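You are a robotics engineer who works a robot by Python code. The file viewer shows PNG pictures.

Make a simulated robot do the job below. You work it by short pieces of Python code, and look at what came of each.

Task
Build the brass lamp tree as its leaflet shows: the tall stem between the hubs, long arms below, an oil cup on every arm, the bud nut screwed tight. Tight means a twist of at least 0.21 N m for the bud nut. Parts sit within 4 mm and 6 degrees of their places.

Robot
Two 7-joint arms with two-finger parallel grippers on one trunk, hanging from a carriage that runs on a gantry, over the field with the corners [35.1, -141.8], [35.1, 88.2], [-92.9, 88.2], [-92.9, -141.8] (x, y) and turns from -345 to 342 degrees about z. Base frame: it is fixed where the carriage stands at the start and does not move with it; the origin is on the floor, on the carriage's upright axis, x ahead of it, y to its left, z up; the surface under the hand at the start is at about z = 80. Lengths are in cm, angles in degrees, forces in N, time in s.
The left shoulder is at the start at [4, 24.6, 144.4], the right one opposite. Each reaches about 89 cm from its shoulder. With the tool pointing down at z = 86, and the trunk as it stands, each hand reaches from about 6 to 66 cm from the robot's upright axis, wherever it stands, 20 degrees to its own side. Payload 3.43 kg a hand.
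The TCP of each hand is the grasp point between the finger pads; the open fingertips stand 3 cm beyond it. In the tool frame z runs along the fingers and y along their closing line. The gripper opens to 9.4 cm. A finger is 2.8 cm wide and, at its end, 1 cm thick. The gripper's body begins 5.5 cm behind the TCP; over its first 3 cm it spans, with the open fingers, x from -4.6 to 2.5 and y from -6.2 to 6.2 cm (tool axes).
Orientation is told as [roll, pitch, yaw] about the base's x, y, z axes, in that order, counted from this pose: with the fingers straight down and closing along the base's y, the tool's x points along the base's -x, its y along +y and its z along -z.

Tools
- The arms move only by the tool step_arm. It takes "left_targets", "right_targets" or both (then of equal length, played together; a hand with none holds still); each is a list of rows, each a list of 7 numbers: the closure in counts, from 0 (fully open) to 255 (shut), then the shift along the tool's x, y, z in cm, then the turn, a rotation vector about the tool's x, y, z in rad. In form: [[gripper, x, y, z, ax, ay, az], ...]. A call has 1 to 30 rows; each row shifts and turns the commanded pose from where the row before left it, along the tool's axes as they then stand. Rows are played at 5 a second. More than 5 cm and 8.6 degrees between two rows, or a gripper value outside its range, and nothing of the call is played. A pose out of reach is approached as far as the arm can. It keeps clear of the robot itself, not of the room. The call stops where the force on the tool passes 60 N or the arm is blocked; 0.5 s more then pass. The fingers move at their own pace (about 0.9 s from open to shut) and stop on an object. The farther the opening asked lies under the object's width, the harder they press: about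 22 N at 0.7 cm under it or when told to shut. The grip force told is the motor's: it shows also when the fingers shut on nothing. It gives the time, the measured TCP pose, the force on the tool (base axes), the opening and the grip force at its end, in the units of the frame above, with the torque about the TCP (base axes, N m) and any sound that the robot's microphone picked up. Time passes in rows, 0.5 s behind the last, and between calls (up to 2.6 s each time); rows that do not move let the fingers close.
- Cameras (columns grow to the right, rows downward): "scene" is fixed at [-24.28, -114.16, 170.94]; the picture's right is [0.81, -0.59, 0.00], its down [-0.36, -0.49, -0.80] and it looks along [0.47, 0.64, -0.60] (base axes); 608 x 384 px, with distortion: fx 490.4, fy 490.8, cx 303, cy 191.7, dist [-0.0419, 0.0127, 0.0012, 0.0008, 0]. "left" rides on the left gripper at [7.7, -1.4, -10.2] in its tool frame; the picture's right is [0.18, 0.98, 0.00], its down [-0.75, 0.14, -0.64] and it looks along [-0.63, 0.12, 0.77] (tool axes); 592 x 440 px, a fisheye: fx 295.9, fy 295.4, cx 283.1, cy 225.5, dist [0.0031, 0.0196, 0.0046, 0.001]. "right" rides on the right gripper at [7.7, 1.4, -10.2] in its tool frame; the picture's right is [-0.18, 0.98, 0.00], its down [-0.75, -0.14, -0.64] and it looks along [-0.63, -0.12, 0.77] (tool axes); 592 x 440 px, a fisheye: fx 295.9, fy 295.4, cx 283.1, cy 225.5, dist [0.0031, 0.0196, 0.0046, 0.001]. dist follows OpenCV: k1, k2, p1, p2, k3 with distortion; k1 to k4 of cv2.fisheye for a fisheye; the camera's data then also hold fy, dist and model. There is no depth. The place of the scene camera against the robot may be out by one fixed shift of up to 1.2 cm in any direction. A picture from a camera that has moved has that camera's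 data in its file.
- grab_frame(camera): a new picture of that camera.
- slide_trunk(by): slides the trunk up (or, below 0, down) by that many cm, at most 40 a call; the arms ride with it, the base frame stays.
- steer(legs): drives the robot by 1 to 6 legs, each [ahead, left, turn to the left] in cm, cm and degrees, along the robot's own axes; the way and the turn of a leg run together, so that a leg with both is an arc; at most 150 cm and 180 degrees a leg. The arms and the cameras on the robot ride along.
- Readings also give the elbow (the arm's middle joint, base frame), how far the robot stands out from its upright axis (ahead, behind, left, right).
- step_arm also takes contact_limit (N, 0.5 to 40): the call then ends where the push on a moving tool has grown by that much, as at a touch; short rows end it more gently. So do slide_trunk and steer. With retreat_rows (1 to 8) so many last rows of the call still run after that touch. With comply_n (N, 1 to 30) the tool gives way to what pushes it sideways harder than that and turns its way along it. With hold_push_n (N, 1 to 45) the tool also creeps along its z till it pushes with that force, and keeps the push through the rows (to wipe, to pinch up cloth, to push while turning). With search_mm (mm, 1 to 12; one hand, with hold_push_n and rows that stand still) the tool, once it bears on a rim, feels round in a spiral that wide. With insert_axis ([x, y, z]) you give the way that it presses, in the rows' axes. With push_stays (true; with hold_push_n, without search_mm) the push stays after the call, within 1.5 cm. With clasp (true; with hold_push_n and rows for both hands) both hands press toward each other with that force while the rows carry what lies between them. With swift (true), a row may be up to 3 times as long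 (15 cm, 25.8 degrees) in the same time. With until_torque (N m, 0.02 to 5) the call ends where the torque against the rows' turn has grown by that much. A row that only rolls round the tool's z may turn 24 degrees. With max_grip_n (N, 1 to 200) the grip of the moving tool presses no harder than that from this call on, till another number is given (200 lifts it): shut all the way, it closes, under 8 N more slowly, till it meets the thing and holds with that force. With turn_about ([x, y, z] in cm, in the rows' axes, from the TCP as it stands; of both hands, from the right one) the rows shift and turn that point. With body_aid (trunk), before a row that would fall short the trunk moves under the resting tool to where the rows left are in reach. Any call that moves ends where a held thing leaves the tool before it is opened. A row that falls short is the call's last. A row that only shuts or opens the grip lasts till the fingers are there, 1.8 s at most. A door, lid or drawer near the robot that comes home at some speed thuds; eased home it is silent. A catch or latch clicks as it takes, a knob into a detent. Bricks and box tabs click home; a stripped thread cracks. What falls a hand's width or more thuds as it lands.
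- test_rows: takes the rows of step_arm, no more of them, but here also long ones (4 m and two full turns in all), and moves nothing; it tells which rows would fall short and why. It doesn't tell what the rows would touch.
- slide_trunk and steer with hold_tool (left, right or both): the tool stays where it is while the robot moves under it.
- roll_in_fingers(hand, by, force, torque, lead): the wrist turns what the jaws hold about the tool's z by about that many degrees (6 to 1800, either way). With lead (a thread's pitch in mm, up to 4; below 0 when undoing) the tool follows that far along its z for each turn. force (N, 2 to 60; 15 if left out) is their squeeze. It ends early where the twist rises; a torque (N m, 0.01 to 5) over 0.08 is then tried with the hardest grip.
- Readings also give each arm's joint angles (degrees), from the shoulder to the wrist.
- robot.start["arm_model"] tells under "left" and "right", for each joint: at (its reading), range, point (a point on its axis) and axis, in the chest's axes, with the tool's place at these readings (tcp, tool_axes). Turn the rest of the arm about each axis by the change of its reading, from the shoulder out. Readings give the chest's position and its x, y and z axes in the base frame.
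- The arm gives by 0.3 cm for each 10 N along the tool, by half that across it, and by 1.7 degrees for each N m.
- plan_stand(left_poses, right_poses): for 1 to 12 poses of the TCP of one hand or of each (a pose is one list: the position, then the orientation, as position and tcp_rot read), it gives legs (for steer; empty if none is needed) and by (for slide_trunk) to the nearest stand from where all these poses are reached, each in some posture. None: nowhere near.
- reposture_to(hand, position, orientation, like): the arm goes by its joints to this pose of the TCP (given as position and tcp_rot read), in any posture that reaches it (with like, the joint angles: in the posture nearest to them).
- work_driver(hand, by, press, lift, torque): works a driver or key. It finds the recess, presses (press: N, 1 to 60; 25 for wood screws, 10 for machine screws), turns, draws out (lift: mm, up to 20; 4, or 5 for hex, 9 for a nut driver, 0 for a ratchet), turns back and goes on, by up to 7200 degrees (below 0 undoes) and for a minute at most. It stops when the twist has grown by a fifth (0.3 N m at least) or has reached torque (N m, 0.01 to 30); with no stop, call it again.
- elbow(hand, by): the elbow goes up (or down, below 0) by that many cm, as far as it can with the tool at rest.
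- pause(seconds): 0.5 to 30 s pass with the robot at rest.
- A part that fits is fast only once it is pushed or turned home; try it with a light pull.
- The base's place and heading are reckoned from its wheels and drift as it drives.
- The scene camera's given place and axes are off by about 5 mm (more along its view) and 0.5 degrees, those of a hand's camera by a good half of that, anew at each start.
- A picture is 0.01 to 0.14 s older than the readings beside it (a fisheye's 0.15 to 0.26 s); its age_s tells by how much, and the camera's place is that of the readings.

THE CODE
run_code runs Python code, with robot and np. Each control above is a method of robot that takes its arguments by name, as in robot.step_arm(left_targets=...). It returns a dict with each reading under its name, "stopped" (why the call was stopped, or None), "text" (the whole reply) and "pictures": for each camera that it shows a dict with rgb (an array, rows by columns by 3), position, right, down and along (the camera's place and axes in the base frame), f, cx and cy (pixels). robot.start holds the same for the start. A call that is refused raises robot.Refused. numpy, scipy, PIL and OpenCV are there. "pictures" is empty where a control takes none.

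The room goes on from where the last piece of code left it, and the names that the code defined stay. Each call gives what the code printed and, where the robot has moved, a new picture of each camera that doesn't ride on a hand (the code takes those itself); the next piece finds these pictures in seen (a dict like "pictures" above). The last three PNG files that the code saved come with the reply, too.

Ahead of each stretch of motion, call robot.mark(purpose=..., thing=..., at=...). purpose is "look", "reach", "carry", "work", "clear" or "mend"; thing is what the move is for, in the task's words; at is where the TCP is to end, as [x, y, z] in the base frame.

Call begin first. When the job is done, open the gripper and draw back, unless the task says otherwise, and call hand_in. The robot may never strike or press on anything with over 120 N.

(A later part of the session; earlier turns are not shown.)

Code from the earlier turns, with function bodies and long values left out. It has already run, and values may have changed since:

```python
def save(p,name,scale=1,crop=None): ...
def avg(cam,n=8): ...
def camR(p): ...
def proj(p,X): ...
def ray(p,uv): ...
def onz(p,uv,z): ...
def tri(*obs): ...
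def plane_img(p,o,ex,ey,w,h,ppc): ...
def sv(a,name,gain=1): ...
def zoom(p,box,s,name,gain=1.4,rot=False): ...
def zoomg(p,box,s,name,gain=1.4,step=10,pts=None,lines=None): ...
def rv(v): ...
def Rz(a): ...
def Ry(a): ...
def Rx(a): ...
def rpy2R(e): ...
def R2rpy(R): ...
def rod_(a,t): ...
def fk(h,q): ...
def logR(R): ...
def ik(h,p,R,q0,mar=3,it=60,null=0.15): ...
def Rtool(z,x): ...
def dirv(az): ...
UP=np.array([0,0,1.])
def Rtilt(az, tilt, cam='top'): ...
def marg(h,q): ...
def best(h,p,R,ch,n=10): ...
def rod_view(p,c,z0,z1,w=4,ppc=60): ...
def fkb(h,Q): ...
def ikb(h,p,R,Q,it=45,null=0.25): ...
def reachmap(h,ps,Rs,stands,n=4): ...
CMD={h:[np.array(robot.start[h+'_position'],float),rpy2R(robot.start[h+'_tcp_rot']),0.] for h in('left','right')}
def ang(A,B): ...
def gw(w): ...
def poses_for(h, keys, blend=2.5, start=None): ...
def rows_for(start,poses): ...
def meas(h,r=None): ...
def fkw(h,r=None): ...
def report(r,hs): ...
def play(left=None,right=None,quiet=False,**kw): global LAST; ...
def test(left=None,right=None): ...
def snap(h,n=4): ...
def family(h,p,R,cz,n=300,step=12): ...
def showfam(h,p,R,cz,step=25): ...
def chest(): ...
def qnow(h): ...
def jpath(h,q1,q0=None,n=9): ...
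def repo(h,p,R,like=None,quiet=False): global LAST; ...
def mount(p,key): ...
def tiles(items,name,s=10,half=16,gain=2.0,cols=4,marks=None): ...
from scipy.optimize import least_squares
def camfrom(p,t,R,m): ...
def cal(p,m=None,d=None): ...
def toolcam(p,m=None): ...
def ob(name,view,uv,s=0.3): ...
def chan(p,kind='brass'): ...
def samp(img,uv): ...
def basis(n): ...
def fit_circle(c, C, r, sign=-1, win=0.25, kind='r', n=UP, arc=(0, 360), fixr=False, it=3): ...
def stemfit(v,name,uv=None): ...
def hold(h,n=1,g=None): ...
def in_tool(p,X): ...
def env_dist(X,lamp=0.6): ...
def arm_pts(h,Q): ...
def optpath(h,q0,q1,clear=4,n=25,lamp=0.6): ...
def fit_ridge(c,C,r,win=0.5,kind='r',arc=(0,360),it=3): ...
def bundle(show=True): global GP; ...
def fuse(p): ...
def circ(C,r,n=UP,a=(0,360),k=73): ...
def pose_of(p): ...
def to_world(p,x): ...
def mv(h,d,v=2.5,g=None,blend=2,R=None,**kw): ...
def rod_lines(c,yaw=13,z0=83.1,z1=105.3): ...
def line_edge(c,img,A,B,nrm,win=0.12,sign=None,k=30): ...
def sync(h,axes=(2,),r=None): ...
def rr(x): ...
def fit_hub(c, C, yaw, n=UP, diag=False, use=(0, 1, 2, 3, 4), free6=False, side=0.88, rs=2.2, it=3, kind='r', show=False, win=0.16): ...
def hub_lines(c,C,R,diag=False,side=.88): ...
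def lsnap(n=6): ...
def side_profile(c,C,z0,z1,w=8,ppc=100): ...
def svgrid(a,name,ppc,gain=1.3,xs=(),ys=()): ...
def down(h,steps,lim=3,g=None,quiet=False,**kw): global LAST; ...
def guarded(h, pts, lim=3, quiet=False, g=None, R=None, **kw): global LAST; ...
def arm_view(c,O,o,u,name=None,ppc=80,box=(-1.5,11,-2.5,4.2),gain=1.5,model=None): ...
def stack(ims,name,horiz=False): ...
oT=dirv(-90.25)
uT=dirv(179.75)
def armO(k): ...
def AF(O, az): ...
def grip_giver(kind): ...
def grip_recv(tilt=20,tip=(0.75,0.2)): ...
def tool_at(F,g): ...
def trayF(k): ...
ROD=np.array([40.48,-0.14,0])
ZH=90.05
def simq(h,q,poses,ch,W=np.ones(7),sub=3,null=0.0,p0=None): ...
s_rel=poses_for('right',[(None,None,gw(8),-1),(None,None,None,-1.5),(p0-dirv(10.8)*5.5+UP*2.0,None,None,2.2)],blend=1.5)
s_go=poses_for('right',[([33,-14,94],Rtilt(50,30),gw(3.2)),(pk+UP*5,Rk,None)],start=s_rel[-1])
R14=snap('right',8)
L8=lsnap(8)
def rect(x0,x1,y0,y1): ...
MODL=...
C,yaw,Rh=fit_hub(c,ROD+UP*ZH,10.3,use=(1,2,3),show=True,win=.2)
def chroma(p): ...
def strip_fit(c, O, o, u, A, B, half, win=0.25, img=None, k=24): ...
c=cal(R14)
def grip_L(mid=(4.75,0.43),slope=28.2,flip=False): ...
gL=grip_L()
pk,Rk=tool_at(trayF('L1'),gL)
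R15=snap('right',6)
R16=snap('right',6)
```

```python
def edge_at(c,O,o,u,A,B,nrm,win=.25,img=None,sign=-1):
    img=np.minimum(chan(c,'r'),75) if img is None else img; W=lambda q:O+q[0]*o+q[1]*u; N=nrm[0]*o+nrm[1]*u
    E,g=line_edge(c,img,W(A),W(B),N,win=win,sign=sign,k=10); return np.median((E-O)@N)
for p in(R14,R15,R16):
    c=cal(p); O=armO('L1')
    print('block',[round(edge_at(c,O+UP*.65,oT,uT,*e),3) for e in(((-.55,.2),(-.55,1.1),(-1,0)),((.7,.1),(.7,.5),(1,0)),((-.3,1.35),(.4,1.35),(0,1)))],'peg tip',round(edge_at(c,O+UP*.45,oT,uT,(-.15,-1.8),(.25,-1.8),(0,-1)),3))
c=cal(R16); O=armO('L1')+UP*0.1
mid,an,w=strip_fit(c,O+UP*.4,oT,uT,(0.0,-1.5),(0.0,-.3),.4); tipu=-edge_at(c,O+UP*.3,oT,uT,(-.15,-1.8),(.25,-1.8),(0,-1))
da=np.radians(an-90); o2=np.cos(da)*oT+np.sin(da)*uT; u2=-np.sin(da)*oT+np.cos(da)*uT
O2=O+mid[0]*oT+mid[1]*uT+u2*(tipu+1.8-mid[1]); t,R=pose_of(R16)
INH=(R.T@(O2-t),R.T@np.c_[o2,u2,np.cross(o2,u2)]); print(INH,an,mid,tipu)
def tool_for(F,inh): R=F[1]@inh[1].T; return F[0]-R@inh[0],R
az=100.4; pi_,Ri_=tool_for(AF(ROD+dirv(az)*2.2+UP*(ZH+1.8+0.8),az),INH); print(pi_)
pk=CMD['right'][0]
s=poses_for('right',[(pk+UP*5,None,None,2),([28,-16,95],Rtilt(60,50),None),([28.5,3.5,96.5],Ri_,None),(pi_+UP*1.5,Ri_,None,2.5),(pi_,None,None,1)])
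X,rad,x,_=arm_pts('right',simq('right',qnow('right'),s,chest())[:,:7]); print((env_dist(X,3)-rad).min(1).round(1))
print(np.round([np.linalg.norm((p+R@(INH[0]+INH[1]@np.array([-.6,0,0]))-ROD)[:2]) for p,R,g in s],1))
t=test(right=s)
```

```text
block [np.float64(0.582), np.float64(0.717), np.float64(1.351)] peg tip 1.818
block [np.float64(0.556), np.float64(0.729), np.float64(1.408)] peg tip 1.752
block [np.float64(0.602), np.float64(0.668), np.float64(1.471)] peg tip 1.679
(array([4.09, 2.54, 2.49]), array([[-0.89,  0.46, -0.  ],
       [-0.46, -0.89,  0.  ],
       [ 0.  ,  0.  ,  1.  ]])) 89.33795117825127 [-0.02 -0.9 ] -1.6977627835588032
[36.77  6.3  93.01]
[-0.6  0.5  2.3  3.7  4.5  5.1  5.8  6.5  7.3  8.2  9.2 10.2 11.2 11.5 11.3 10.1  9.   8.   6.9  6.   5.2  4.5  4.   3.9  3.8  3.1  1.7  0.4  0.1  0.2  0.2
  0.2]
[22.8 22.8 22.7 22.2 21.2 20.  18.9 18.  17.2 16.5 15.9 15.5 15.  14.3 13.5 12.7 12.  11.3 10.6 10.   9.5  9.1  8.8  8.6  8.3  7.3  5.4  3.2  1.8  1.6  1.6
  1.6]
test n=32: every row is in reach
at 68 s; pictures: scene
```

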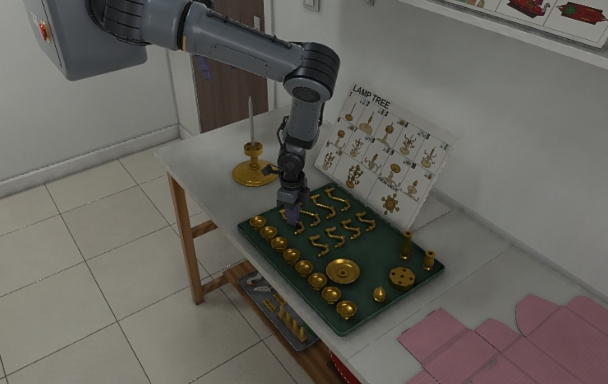

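```python
s=poses_for('right',[(pk+UP*5,None,None,2.2),([28,-16,95],Rtilt(60,50),None),([28.5,5.5,96.5],Ri_,None),(pi_+UP*1.5,Ri_,None,2.8),(pi_,None,None,1)],blend=2)
print(len(s)); robot.mark(purpose='carry',thing='long arm',at=list(pi_-UP*2.6))
r=play(right=s)
R17=snap('right',8); L9=lsnap(8)
def box_lines(x0,x1,y0,y1,z0,z1,rot=0):
    V_=np.array([[x,y,z] for x in(x0,x1) for y in(y0,y1) for z in(z0,z1)])@Ry(rot).T
    return [V_[[a,b]] for a in range(8) for b in range(a+1,8) if bin(a^b).count('1')==1]
def arm_model(kind):
    L=box_lines(-.61,.61,0,1.38,-.61,.61)+box_lines(-.4,.4,-1.8,0,-.4,.4,0 if kind=='L' else 45)
    pth=[(0.6,1.0),(2.5,1.55),(6.9,-.65),(8.7,-.4),(9.5,.5),(9.5,3.1)] if kind=='L' else [(0.6,1.0),(1.7,1.45),(4.3,-.6),(5.5,-.35),(6,.5),(6,3.1)]
    L.append(np.array([[a,b,0] for a,b in pth])); L.append(circ([pth[-1][0],2.0,0],.6,n=(0,1,0),k=25)); return L
def arm_lines(c,F,kind='L'): return [proj(c,F[0]+l@F[1].T) for l in arm_model(kind)]
def held(p,inh): t,R=pose_of(p); return t+R@inh[0],R@inh[1]
F=held(R17,INH); print(F[0],F[1],'socket',ROD+dirv(az)*2.2)
HUB=(ROD+UP*ZH,Rz(10.4))
c=cal(R17); zoomg(R17,(250,0,470,200),5,'a.png',1.3,step=10,lines=arm_lines(c,F)+hub_lines(c,*HUB))
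c=cal(L9); zoomg(L9,(235,50,315,150),11,'b.png',1.3,step=10,lines=arm_lines(c,F)+hub_lines(c,*HUB))
zoomg(L9,(235,50,315,150),11,'c.png',1.5,step=0)
```

```text
31
t 74.9 stopped: None chest [0.0, 0.14, 144.65] []
right cmd [36.77  6.3  93.01] meas-cmd [ 0.04  0.   -0.12] [ 0.21 -0.08 -0.02] fk-cmd [-0.07  0.22 -0.15] [ 0.2  -0.14  0.02]
   F [-0.1, 0.2, -1.9] T [0.0, 0.04, 0.0] w 0.65 fg 22.0 q [ -3  -3 -70  60  64  17 -94]
[40.11  2.05 92.52] [[-0.18 -0.    0.98]
 [ 0.98 -0.    0.18]
 [ 0.    1.    0.  ]] socket [40.08  2.02  0.  ]
at 75 s; pictures: scene, a.png, b.png, c.png
```

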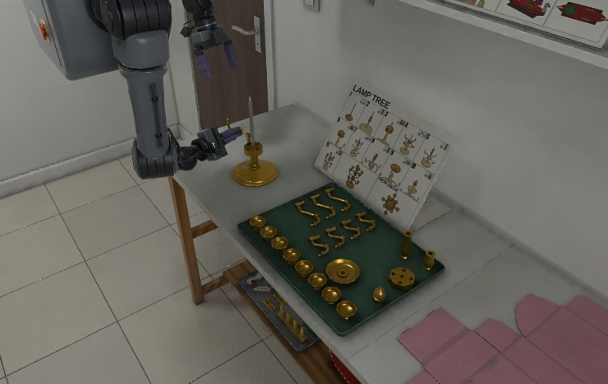

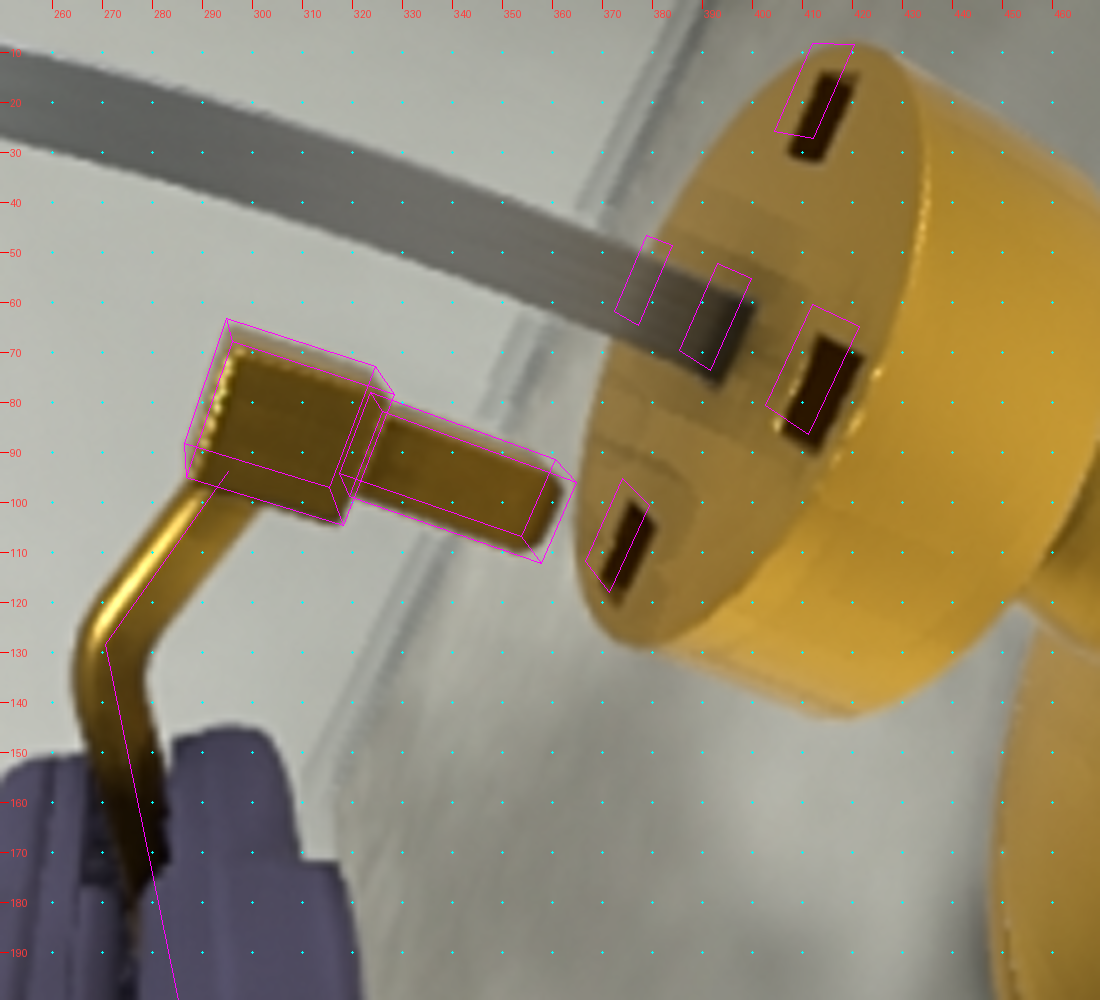

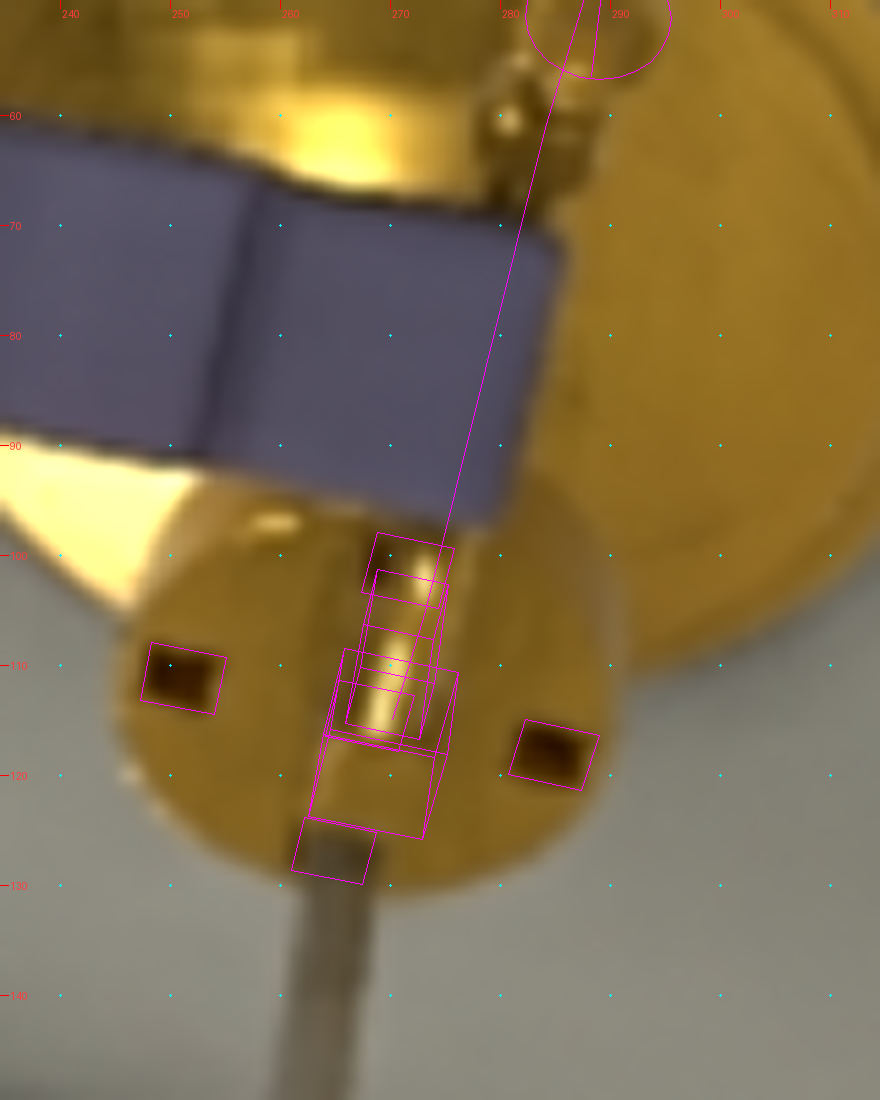

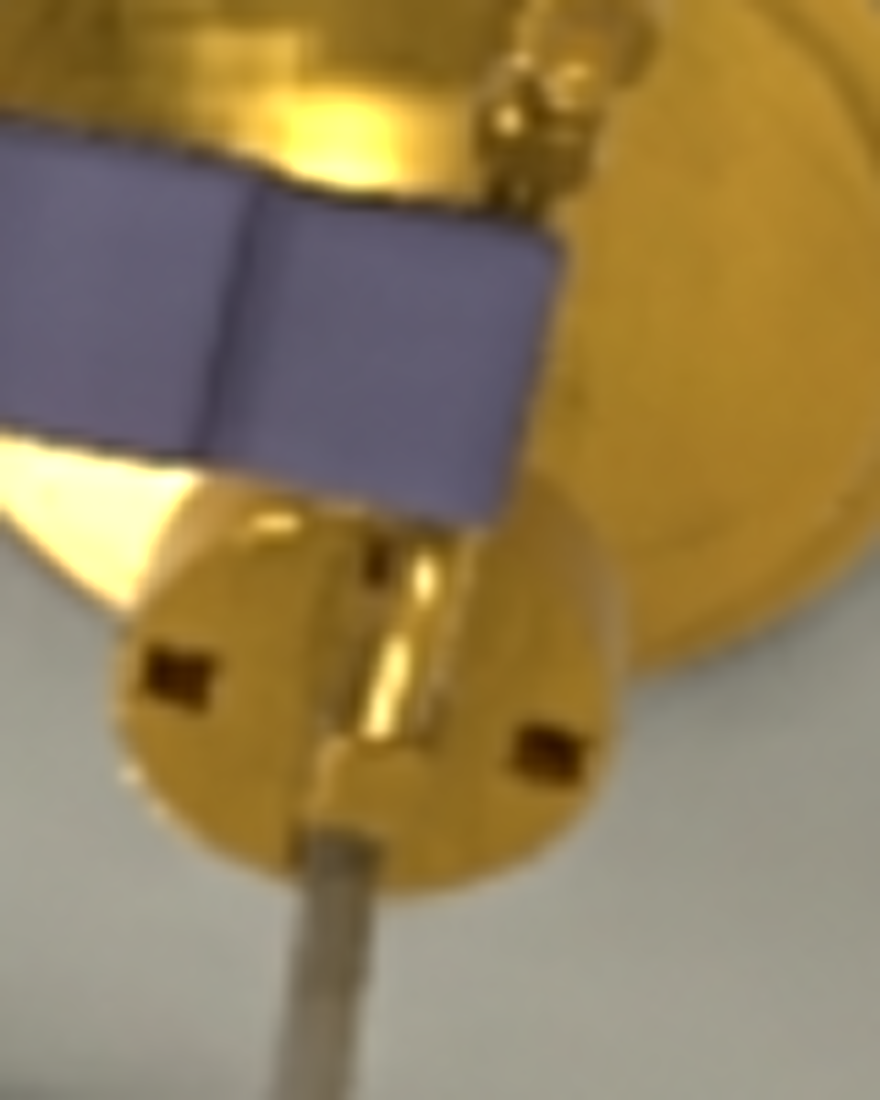

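```python
def fit_edges(c,O,R,segs,free=(0,1,2),win=0.22,it=3,img=None,prior=None,verbose=True,k=8):
    # segs: (A,B,outward normal,sign) in the object's frame; sign +1: brighter outside. Fits translation (object axes) and rotation
    img=chan(c,'r') if img is None else img; O=np.array(O,float); R=R.copy(); tot=np.zeros(6)
    for _ in range(it):
        data=[]
        for A,B,N,sg in segs:
            A,B,N=map(np.array,(A,B,N)); X=A+(B-A)*np.linspace(0,1,k)[:,None]; uv=proj(c,O+X@R.T); tg=np.gradient(uv,axis=0); tg/=np.linalg.norm(tg,axis=1)[:,None]; nn=np.c_[-tg[:,1],tg[:,0]]
            nn*=np.sign(((proj(c,O+(X+N*.05)@R.T)-uv)*nn).sum(1))[:,None]
            wp=win*296/np.linalg.norm(O-c['position']); t=np.linspace(-wp,wp,41); g=np.gradient(samp(img,uv[:,None]+t[None,:,None]*nn[:,None]),axis=1)/(t[1]-t[0]); g=np.abs(g) if sg==0 else sg*g
            i=g.argmax(1); w=np.clip(g-0.6*g.max(1)[:,None],0,None)*(abs(np.arange(41)[None]-i[:,None])<8); tt=(w*t).sum(1)/(w.sum(1)+1e-9); ok=(g.max(1)>2)&(i>0)&(i<40)
            data.append((X[ok],(uv+tt[:,None]*nn)[ok],nn[ok],np.full(ok.sum(),sg)))
        X,U,Nn,SGN=[np.concatenate(z) for z in zip(*data)]
        def f(y):
            x=np.zeros(6); x[list(free)]=y[:-1]; r=((proj(c,O+(X@rv(np.radians(x[3:])).T+x[:3])@R.T)-U)*Nn).sum(1)+y[-1]*SGN
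            return np.r_[r,y[-1]*2,[] if prior is None else ((x+tot)*np.array(prior))[list(free)]]
        s=least_squares(f,np.zeros(len(free)+1),loss='cauchy',f_scale=.3); x=np.zeros(6); x[list(free)]=s.x[:-1]; O=O+R@x[:3]; R=R@rv(np.radians(x[3:])); tot+=x; win=max(win*.65,.1)
    if verbose: print('fit shift',tot,'bias',round(s.x[-1],2),'res',round(np.median(np.abs(s.fun)),2),len(X))
    return O,R
def hub_segs(use,diag=False,side=.87):
    cen=[np.zeros(3)]+[dirv(90*k+(45 if diag else 0))*2.2 for k in range(4)]; out=[]
    for j in use:
        for k in range(4):
            nr=dirv(90*k); tg=dirv(90*k+90); A=cen[j]+nr*side/2-tg*.28; out.append((A,A+tg*.56,nr,1))
    return out
c=cal(R17); O0=HUB[0]+dirv(100.4)*.17-UP*.05
Oh,Rh=fit_edges(c,O0,HUB[1],hub_segs((2,3,4)),win=.12); print('hub',Oh,Rh.T@(Oh-HUB[0]))
Oh2,Rh2=fit_edges(c,O0,HUB[1],hub_segs((2,3,4)),win=.12,free=(1,2)); print('hub',Oh2,Rh.T@(Oh2-HUB[0]))
pegsegs=[((-.4,-1.5,-.4),(-.4,-.3,-.4),(-1,0,0),1),((.4,-1.5,-.4),(.4,-.3,-.4),(1,0,0),1),((-.2,-1.8,-.32),(.2,-1.8,-.32),(0,-1,0),1),((-.61,.2,-.61),(-.61,1.2,-.61),(-1,0,0),1),((.61,.1,-.61),(.61,.5,-.61),(1,0,0),1)]
Fp=fit_edges(c,*F,pegsegs,free=(0,1,5),win=.12)
tip=Fp[0]-1.8*Fp[1][:,1]; sock=Oh+Rh@np.array([0,2.2,0]); print('socket-tip in arm axes',F[1].T@(sock-tip),'peg dir',Fp[1][:,1])
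zoomg(R17,(280,0,440,140),7,'a.png',1.3,step=0,lines=arm_lines(c,Fp)+hub_lines(c,Oh,Rh)+[proj(c,circ(Oh,2.92))])
```

```text
fit shift [ 0.09 -0.01 -0.15  0.    0.    0.  ] bias -0.24 res 0.14 96
hub [40.54  0.04 89.85] [ 0.09  0.16 -0.2 ]
fit shift [ 0.   -0.01 -0.11  0.    0.    0.  ] bias -0.3 res 0.12 96
hub [40.45  0.02 89.89] [ 0.    0.16 -0.16]
fit shift [ 0.04  0.02  0.    0.    0.   -1.95] bias -0.3 res 0.17 40
socket-tip in arm axes [ 0.16 -0.9   0.06] peg dir [-0.01  0.03  1.  ]
at 75 s; pictures: a.png
```

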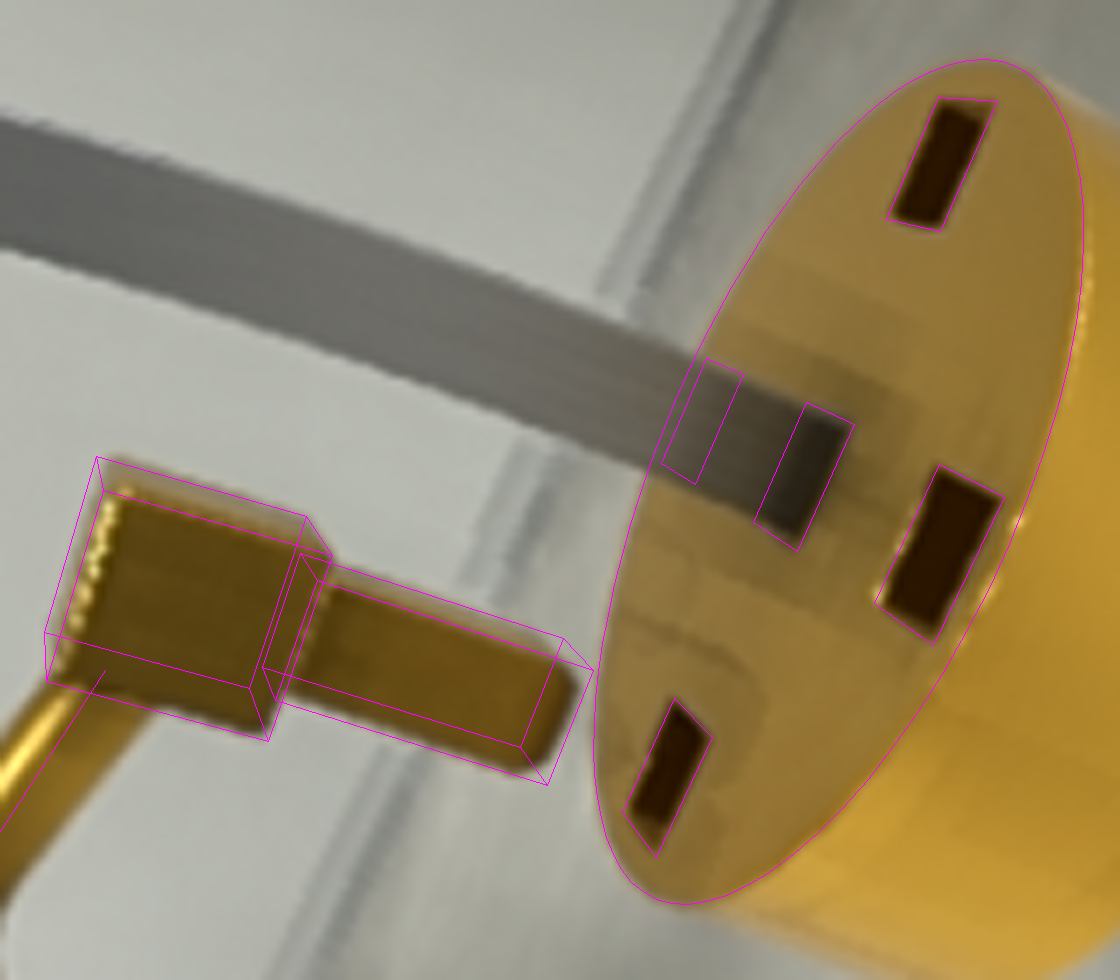

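```python
Fp=fit_edges(c,*F,pegsegs[:2],free=(0,5),win=.12)
e=dirv(100.4)*0.145
r=guarded('right',[(e-UP*0.5,0.25),(e-UP*1.3,0.1),(e-UP*2.3,0.2),(e-UP*3.0,0.1)],lim=3)
R18=snap('right',8); c=cal(R18); F=held(R18,INH)
Oh,Rh=fit_edges(c,Oh2,HUB[1],hub_segs((3,4)),win=.15,free=(1,2))
zoomg(R18,(260,0,440,160),6,'a.png',1.3,step=0,lines=arm_lines(c,F)+hub_lines(c,Oh,Rh)); print(F[1].T@(Oh+Rh@np.array([0,2.2,0])-F[0]))
```

```text
fit shift [ 0.01  0.    0.    0.    0.   -0.16] bias -0.29 res 0.07 16
t 79.0 stopped: stopped in row 18 (right hand): the force on the tool changed by as much as was asked; the commanded pose now lies on the row's line, as far along as the tool got chest [0.0, 0.13, 144.65] []
right cmd [36.74  6.44 90.53] meas-cmd [-0.17 -0.07  0.06] [ 0.15 -0.27 -0.02] fk-cmd [-0.08  0.07 -0.09] [ 0.05 -0.21 -0.03]
   F [0.5, 0.0, 1.1] T [-0.05, 0.0, -0.01] w 0.65 fg 22.1 q [ -3  -7 -67  50  64  22 -90]
moved [-0.03  0.14 -2.48] of [-0.03  0.14 -3.  ]
fit shift [ 0.   -0.04 -0.07  0.    0.    0.  ] bias 0.12 res 0.27 21
[ 0.01 -0.32  0.04]
at 79 s; pictures: scene, a.png
```

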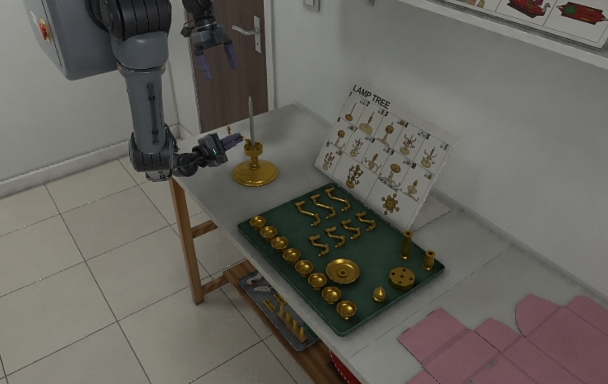

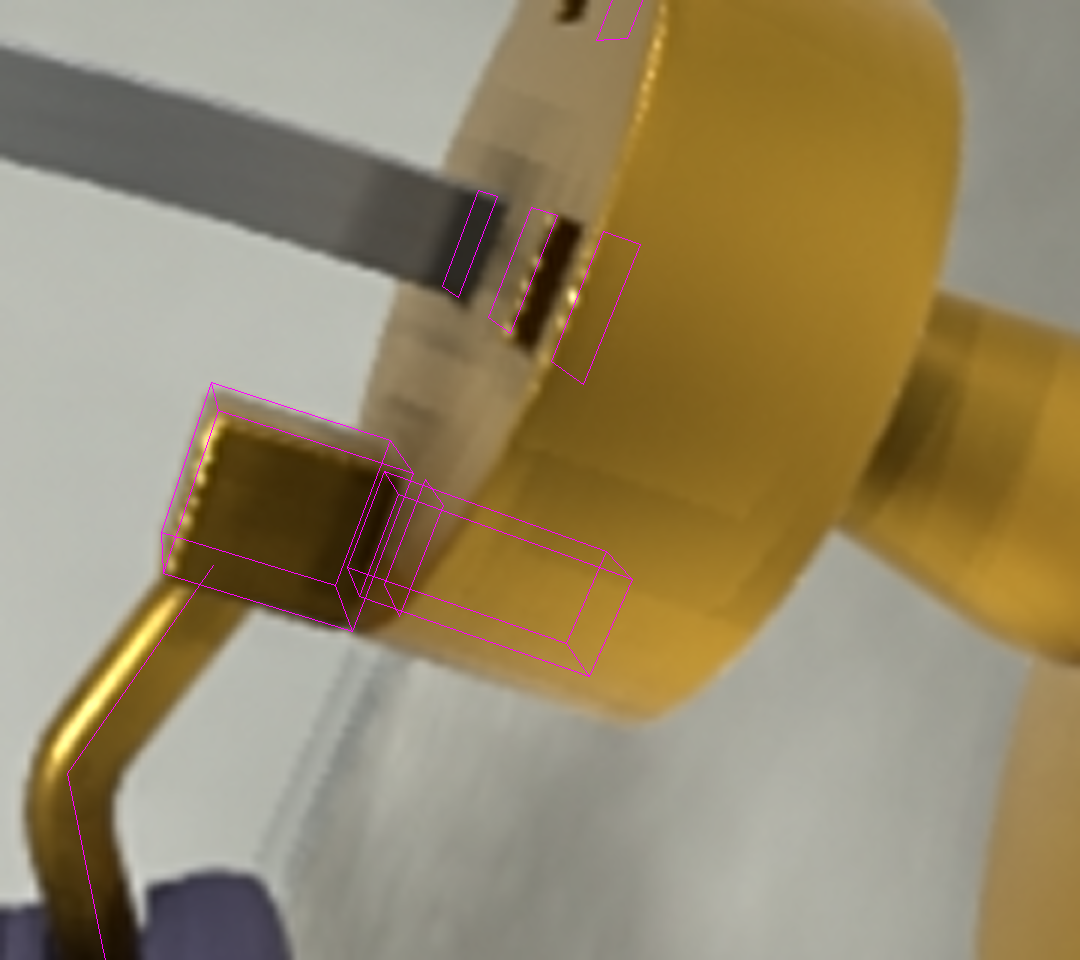

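```python
p0,Rc_=CMD['right'][0].copy(),CMD['right'][1].copy()
robot.mark(purpose='clear',thing='long arm',at=list(p0-Rc_[:,2]*4))
s1=poses_for('right',[(None,None,gw(2.8),-1),(None,None,None,-1.5),(p0-Rc_[:,2]*4+UP*.5,None,None,2)],blend=1.5)
gL=grip_L((4.75,0.40),28.4); gL=(gL[0]-[0,0,.17],gL[1]); pk,Rk=tool_at(trayF('L2'),gL)
s2=poses_for('right',[([29,2,94],None,None),([29,-16,95],Rtilt(60,50),None),(pk+UP*5.5,Rk,None),(pk+UP*3,Rk,None,2)],start=s1[-1],blend=2)
t=test(right=s1+s2)
if 'every row' in t['text']:
    r=play(right=s1,quiet=True); robot.mark(purpose='reach',thing='long arm',at=list(pk)); r=play(right=s2)
    R19=snap('right',6); L10=lsnap(6); c=cal(R19)
    print(strip_fit(c,armO('L2'),oT,uT,(3.3,1.2),(6.2,-.35),.35),strip_fit(c,armO('L2')+UP*.45,oT,uT,(0.05,-1.5),(0.05,-.3),.4))
    arm_view(c,armO('L2'),oT,uT,'a.png',ppc=80,model=MODL)
    c=cal(L10); zoomg(L10,(215,10,335,150),7,'b.png',1.3,step=0,lines=arm_lines(c,AF(ROD+dirv(100.4)*2.2+UP*ZH,100.4))[-2:]+hub_lines(c,*HUB))
```

```text
test n=34: every row is in reach
t 86.9 stopped: None chest [0.0, 0.13, 144.64] []
right cmd [ 41.25 -27.89  86.59] meas-cmd [-0.08  0.08  0.04] [-0.04 -0.14  0.15] fk-cmd [-0.17  0.1   0.01] [-0.05 -0.1  -0.01]
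   F [0.5, 0.2, 0.3] T [-0.01, -0.02, -0.03] w 2.87 fg 0.2 q [  58   44 -101   85  -53  -20 -171]
(array([4.74, 0.4 ]), np.float64(-27.71459598099868), np.float64(0.7318622726513637)) (array([-0.02, -0.9 ]), np.float64(90.07158518161164), np.float64(0.8209165927697418))
at 87 s; pictures: scene, a.png, b.png
```

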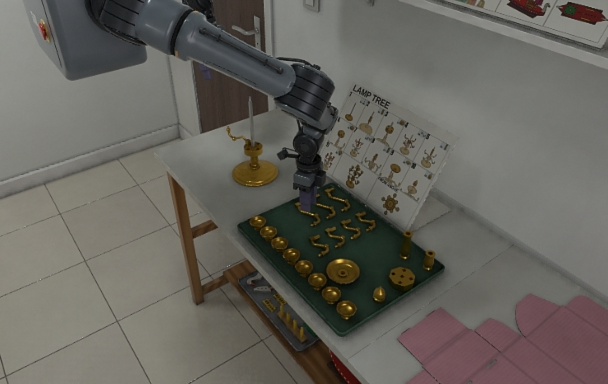

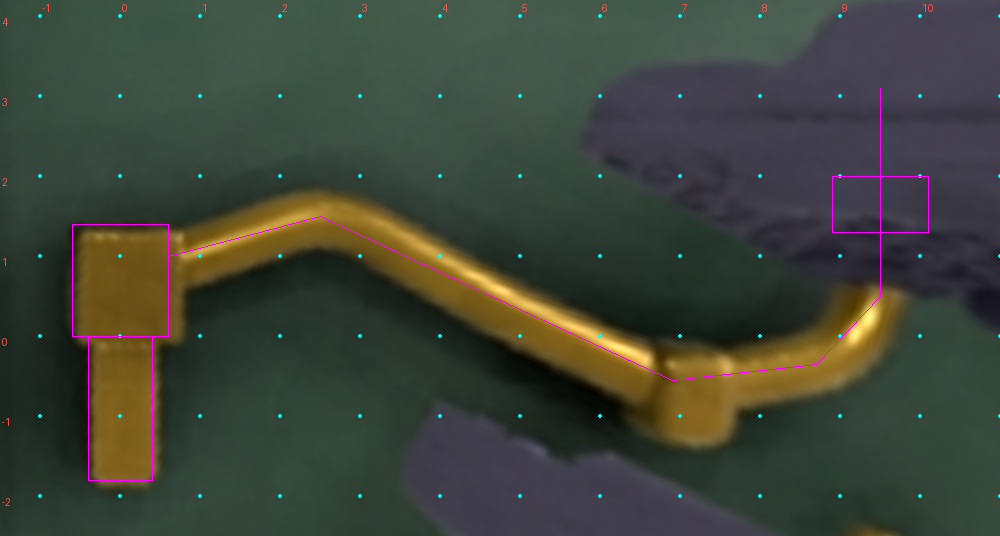

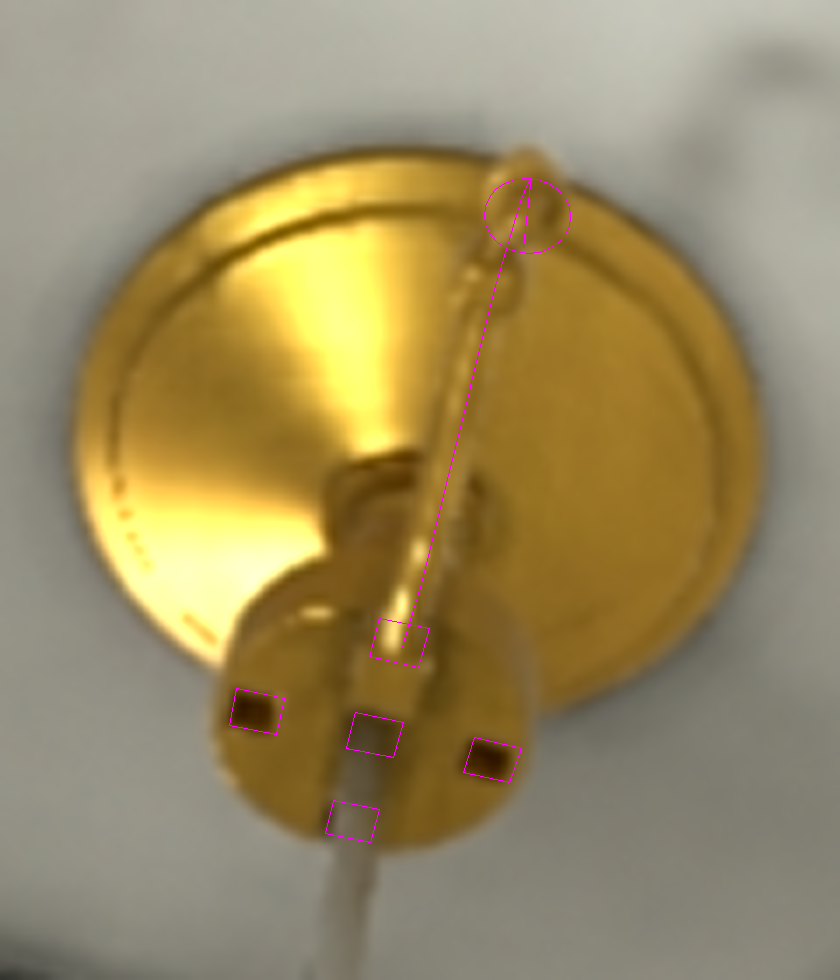

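```python
def inhand_from_tray(p,k,zmid=80.92):
    c=cal(p); O=armO(k); O[2]=zmid
    mid,an,w=strip_fit(c,O+UP*.4,oT,uT,(0.0,-1.5),(0.0,-.3),.4); tipu=-edge_at(c,O+UP*.3,oT,uT,(-.15,-1.8),(.25,-1.8),(0,-1))
    da=np.radians(an-90); o2=np.cos(da)*oT+np.sin(da)*uT; u2=-np.sin(da)*oT+np.cos(da)*uT
    O2=O+mid[0]*oT+mid[1]*uT+u2*(tipu+1.75-mid[1]); t,R=pose_of(p); print('peg',mid,round(an,2),round(w,2),round(tipu,2))
    return (R.T@(O2-t),R.T@np.c_[o2,u2,np.cross(o2,u2)])
r=play(right=poses_for('right',[(pk,None,gw(2.6),1.0)],blend=1.5)+[(pk,Rk,gw(2.6))][:0])
r=play(right=hold('right',1,255))
R20=snap('right',6); INH=inhand_from_tray(R20,'L2'); print(INH[0])
az=190.4; pi_,Ri_=tool_for(AF(ROD+dirv(az)*2.2+UP*(ZH+1.8+0.8),az),INH); print(pi_)
s=poses_for('right',[(pk+UP*5,None,None,2.2),(pi_-Ri_[:,2]*9+UP*3.5+dirv(az)*.5,Ri_,None),(pi_+UP*1.5,Ri_,None,2.8),(pi_,None,None,1)],blend=2)
X,rad,x,_=arm_pts('right',simq('right',qnow('right'),s,chest())[:,:7]); print((env_dist(X,3)-rad).min(1).round(1))
t=test(right=s)
if 'every row' in t['text']:
    robot.mark(purpose='carry',thing='long arm',at=list(pi_-UP*2.6)); r=play(right=s)
    R21=snap('right',8); L11=lsnap(8); F=held(R21,INH)
    c=cal(R21); zoomg(R21,(270,0,450,160),6,'a.png',1.3,step=10,lines=arm_lines(c,F)+hub_lines(c,*HUB))
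    c=cal(L11); zoomg(L11,(215,75,305,150),11,'b.png',1.4,step=0,lines=arm_lines(c,F)+hub_lines(c,*HUB))
    zoomg(L11,(215,75,305,150),11,'c.png',1.4,step=0)
```

```text
t 88.4 stopped: None chest [0.0, 0.13, 144.65] []
right cmd [ 41.25 -27.89  83.59] meas-cmd [-0.09  0.16 -0.01] [-0.04 -0.14  0.15] fk-cmd [-0.07  0.3  -0.05] [ 0.02 -0.11  0.02]
   F [-0.3, 0.5, 0.1] T [0.04, 0.0, -0.01] w 2.63 fg 0.0 q [  59   40 -109   79  -47  -16 -171]
t 89.1 stopped: None chest [0.0, 0.13, 144.65] []
right cmd [ 41.25 -27.89  83.59] meas-cmd [-0.09  0.15 -0.03] [-0.04 -0.14  0.15] fk-cmd [-0.03  0.23 -0.06] [-0.05 -0.14  0.05]
   F [0.1, -0.8, -0.2] T [-0.01, 0.02, -0.01] w 0.6 fg 22.2 q [  59   40 -109   79  -47  -16 -171]
peg [-0.06 -0.9 ] 89.93 0.82 -1.84
[3.9  2.66 2.64]
[34.17 -3.98 93.15]
[-0.4  1.2  3.1  4.2  4.6  5.   5.3  5.7  6.1  6.5  7.   7.4  7.9  8.4  8.7  7.6  6.5  5.2  3.3  1.3  0.2  0.   0.   0. ]
test n=24: every row is in reach
t 94.2 stopped: None chest [-0.01, 0.13, 144.63] []
right cmd [34.17 -3.98 93.15] meas-cmd [-0.19 -0.07  0.04] [0.05 0.08 0.2 ] fk-cmd [-0.08  0.19  0.01] [0.01 0.13 0.19]
   F [-0.3, -0.6, -1.2] T [-0.05, 0.03, 0.01] w 0.6 fg 21.9 q [  29   29  -72   61  -48   56 -120]
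at 94 s; pictures: scene, a.png, b.png, c.png
```

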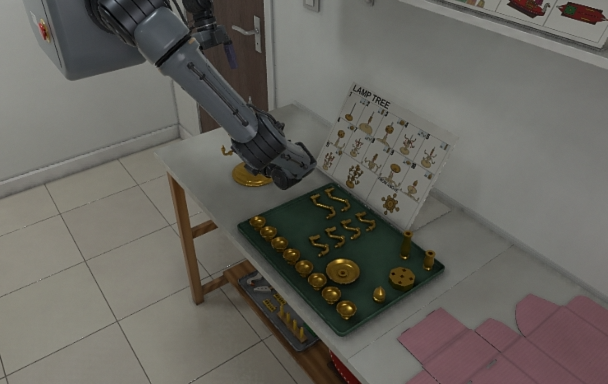

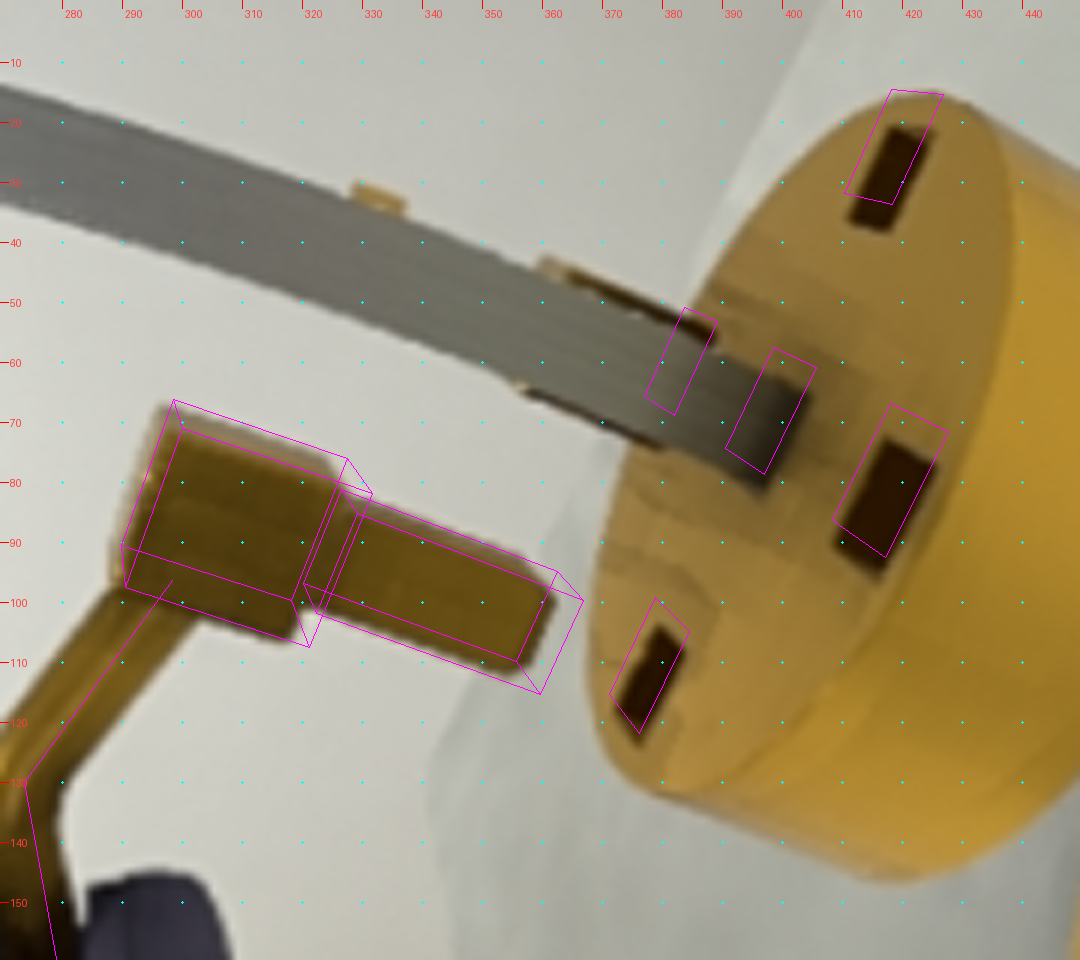

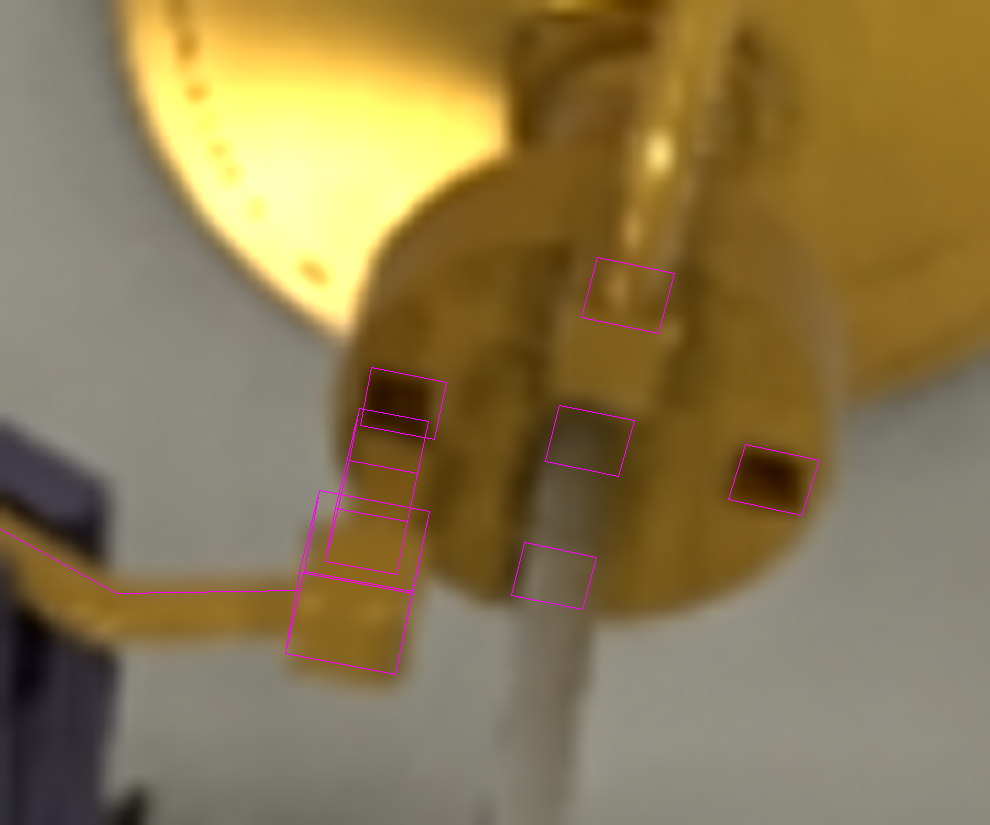

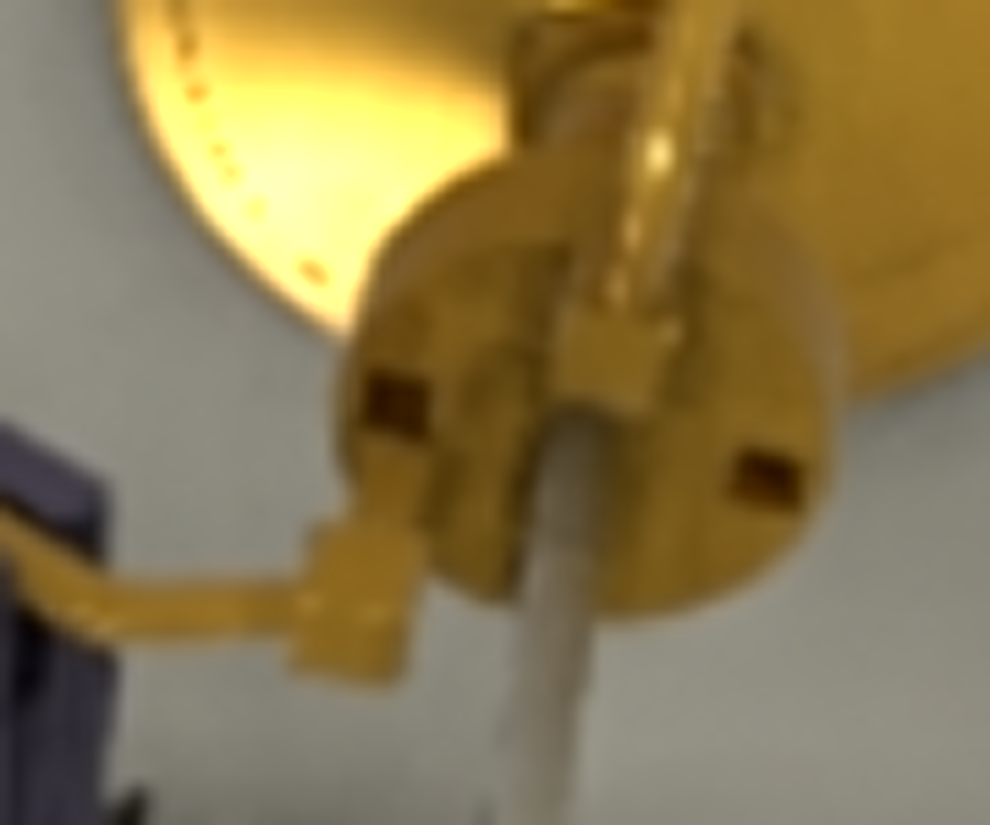

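```python
def grab_edges(c,img,O,R,segs,win,k=8):
    data=[]
    for A,B,N,sg in segs:
        A,B,N=[np.array(z,float) for z in(A,B,N)]; X=A+(B-A)*np.linspace(0,1,k)[:,None]; uv=proj(c,O+X@R.T); tg=np.gradient(uv,axis=0); tg/=np.linalg.norm(tg,axis=1)[:,None]; nn=np.c_[-tg[:,1],tg[:,0]]
        nn*=np.sign(((proj(c,O+(X+N*.05)@R.T)-uv)*nn).sum(1))[:,None]
        wp=max(1.5,win*296/np.linalg.norm(O-c['position'])); t=np.linspace(-wp,wp,41); g=np.gradient(samp(img,uv[:,None]+t[None,:,None]*nn[:,None]),axis=1)/(t[1]-t[0]); g=np.abs(g) if sg==0 else sg*g
        i=g.argmax(1); w=np.clip(g-0.6*g.max(1)[:,None],0,None)*(abs(np.arange(41)[None]-i[:,None])<8); tt=(w*t).sum(1)/(w.sum(1)+1e-9); ok=(g.max(1)>2)&(i>0)&(i<40)
        data.append((X[ok],(uv+tt[:,None]*nn)[ok],nn[ok]))
    return data
def fit_multi(views,O,R,free=(0,1,2,3,4,5),prior=(1,1,1,.1,.1,.1),win=.2,it=4,verbose=True):
    # views: (cam,img,segs or function(cam,O,R)->segs)
    O=np.array(O,float); R=R.copy(); tot=np.zeros(6)
    for _ in range(it):
        D=[(c,grab_edges(c,img,O,R,sg(c,O,R) if callable(sg) else sg,win)) for c,img,sg in views]
        DD=[(c,[np.concatenate(z) for z in zip(*d)]) for c,d in D]
        def f(y):
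            x=np.zeros(6); x[list(free)]=y; Rr=rv(np.radians(x[3:]))
            return np.concatenate([((proj(c,O+(X@Rr.T+x[:3])@R.T)-U)*Nn).sum(1) for c,(X,U,Nn) in DD]+[((x+tot)*np.array(prior))[list(free)]])
        s=least_squares(f,np.zeros(len(free)),loss='cauchy',f_scale=.4); x=np.zeros(6); x[list(free)]=s.x; O=O+R@x[:3]; R=R@rv(np.radians(x[3:])); tot+=x; win=max(win*.7,.1)
    if verbose:
        print('fit',tot,'res',round(np.median(np.abs(s.fun)),2))
        for c,d in D: print('   ',[round(float(np.median(((proj(c,O+X@R.T)-U)*Nn).sum(1))),1) if len(X) else None for X,U,Nn in d])
    return O,R
def tube_segs(c,O,R,A,B,r=.35,sg=-1):
    A=np.array([A[0],A[1],0.]);B=np.array([B[0],B[1],0.]); v=R.T@(c['position']-O)-(A+B)/2; n=np.cross(B-A,v); n/=np.linalg.norm(n)
    return [(A+s*r*n,B+s*r*n,s*n,sg) for s in(1,-1)]
def shiftcam(c,d): q=dict(c); q['position']=np.array(c['position'])+d; return q
def register(p,use,HUB,diag=False,free=(0,1,2),d0=np.zeros(3),win=.15):
    c=cal(p); O,R=fit_edges(c,HUB[0]+d0,HUB[1],hub_segs(use,diag),win=win,free=free); return shiftcam(c,HUB[0]-O),O-HUB[0]
cR,dR=register(R21,(3,4,1),HUB,d0=dirv(190.4)*.2); print('hub seen off by',HUB[1].T@dR)
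cL,dL=register(L11,(1,3),HUB,free=(0,1),win=.2); print(HUB[1].T@dL)
B_=.625; BT=1.42; PL=-1.72
segR=[((-.4,-1.4,-.4),(-.4,-.3,-.4),(-1,0,0),1),((.4,-1.4,-.4),(.4,-.3,-.4),(1,0,0),1),((-.2,PL,-.33),(.2,PL,-.33),(0,-1,0),1),((-B_,.2,-B_),(-B_,1.2,-B_),(-1,0,0),1),((B_,.1,-B_),(B_,.5,-B_),(1,0,0),1),((-.4,BT,-B_),(.4,BT,-B_),(0,1,0),1)]
F0=(F[0]-dR+UP*.1,F[1])
print('ref R17'); cR17,d17=register(R17,(2,3,4),HUB,d0=dirv(100.4)*.17-UP*.15); F17=held(R17,(np.array([4.09,2.54,2.49]),Rz(180+27.4)@np.diag([1,1,1.]) ))
segL=lambda c,O,R:[((-.4,BT,-B_),(.4,BT,-B_),(0,0,-1),-1),((B_,BT,-.4),(B_,BT,.4),(1,0,0),-1),((-B_,BT,-.5),(-B_,BT,.0),(-1,0,0),-1),((B_,.2,B_),(B_,.6,B_),(1,0,0),-1)]+tube_segs(c,O,R,(1.0,1.1),(2.1,1.45))
segRR=lambda c,O,R:segR+tube_segs(c,O,R,(1.0,1.1),(2.1,1.45),sg=1)
Fa=fit_multi([(cR,chan(R21,'r'),segR),(cL,chan(L11,'brass'),segL)],*F0,prior=(1,1,1,.3,.3,.3))
S_=HUB[0]+dirv(190.4)*2.2; A0=AF(S_,190.4)[1]
print('socket-tip',A0.T@(S_-(Fa[0]+PL*Fa[1][:,1])),'rot',np.degrees(logR(A0.T@Fa[1])))
zoomg(R21,(270,0,450,160),6,'a.png',1.3,step=0,lines=arm_lines(cR,Fa)+hub_lines(cR,*HUB))
zoomg(L11,(150,75,305,170),7,'b.png',1.4,step=0,lines=arm_lines(cL,Fa)+hub_lines(cL,*HUB))
```

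```text
fit shift [ 0.    0.26 -0.19  0.    0.    0.  ] bias -0.19 res 0.15 96
hub seen off by [-0.2   0.26 -0.19]
fit shift [-0.07 -0.02  0.    0.    0.    0.  ] bias -0.11 res 0.19 63
[-0.07 -0.02  0.  ]
ref R17
fit shift [ 0.09 -0.01 -0.05  0.    0.    0.  ] bias -0.24 res 0.13 96
fit [ 0.04 -0.07  0.14  1.51 -0.74 -2.47] res 0.28
    [-0.9, 0.2, -0.0, 0.1, -0.2, -0.1]
    [0.9, 0.3, 0.4, 0.1, 0.6, 0.1]
socket-tip [ 0.16 -1.11  0.1 ] rot [ 1.43 -0.57 -2.39]
at 94 s; pictures: a.png, b.png
```

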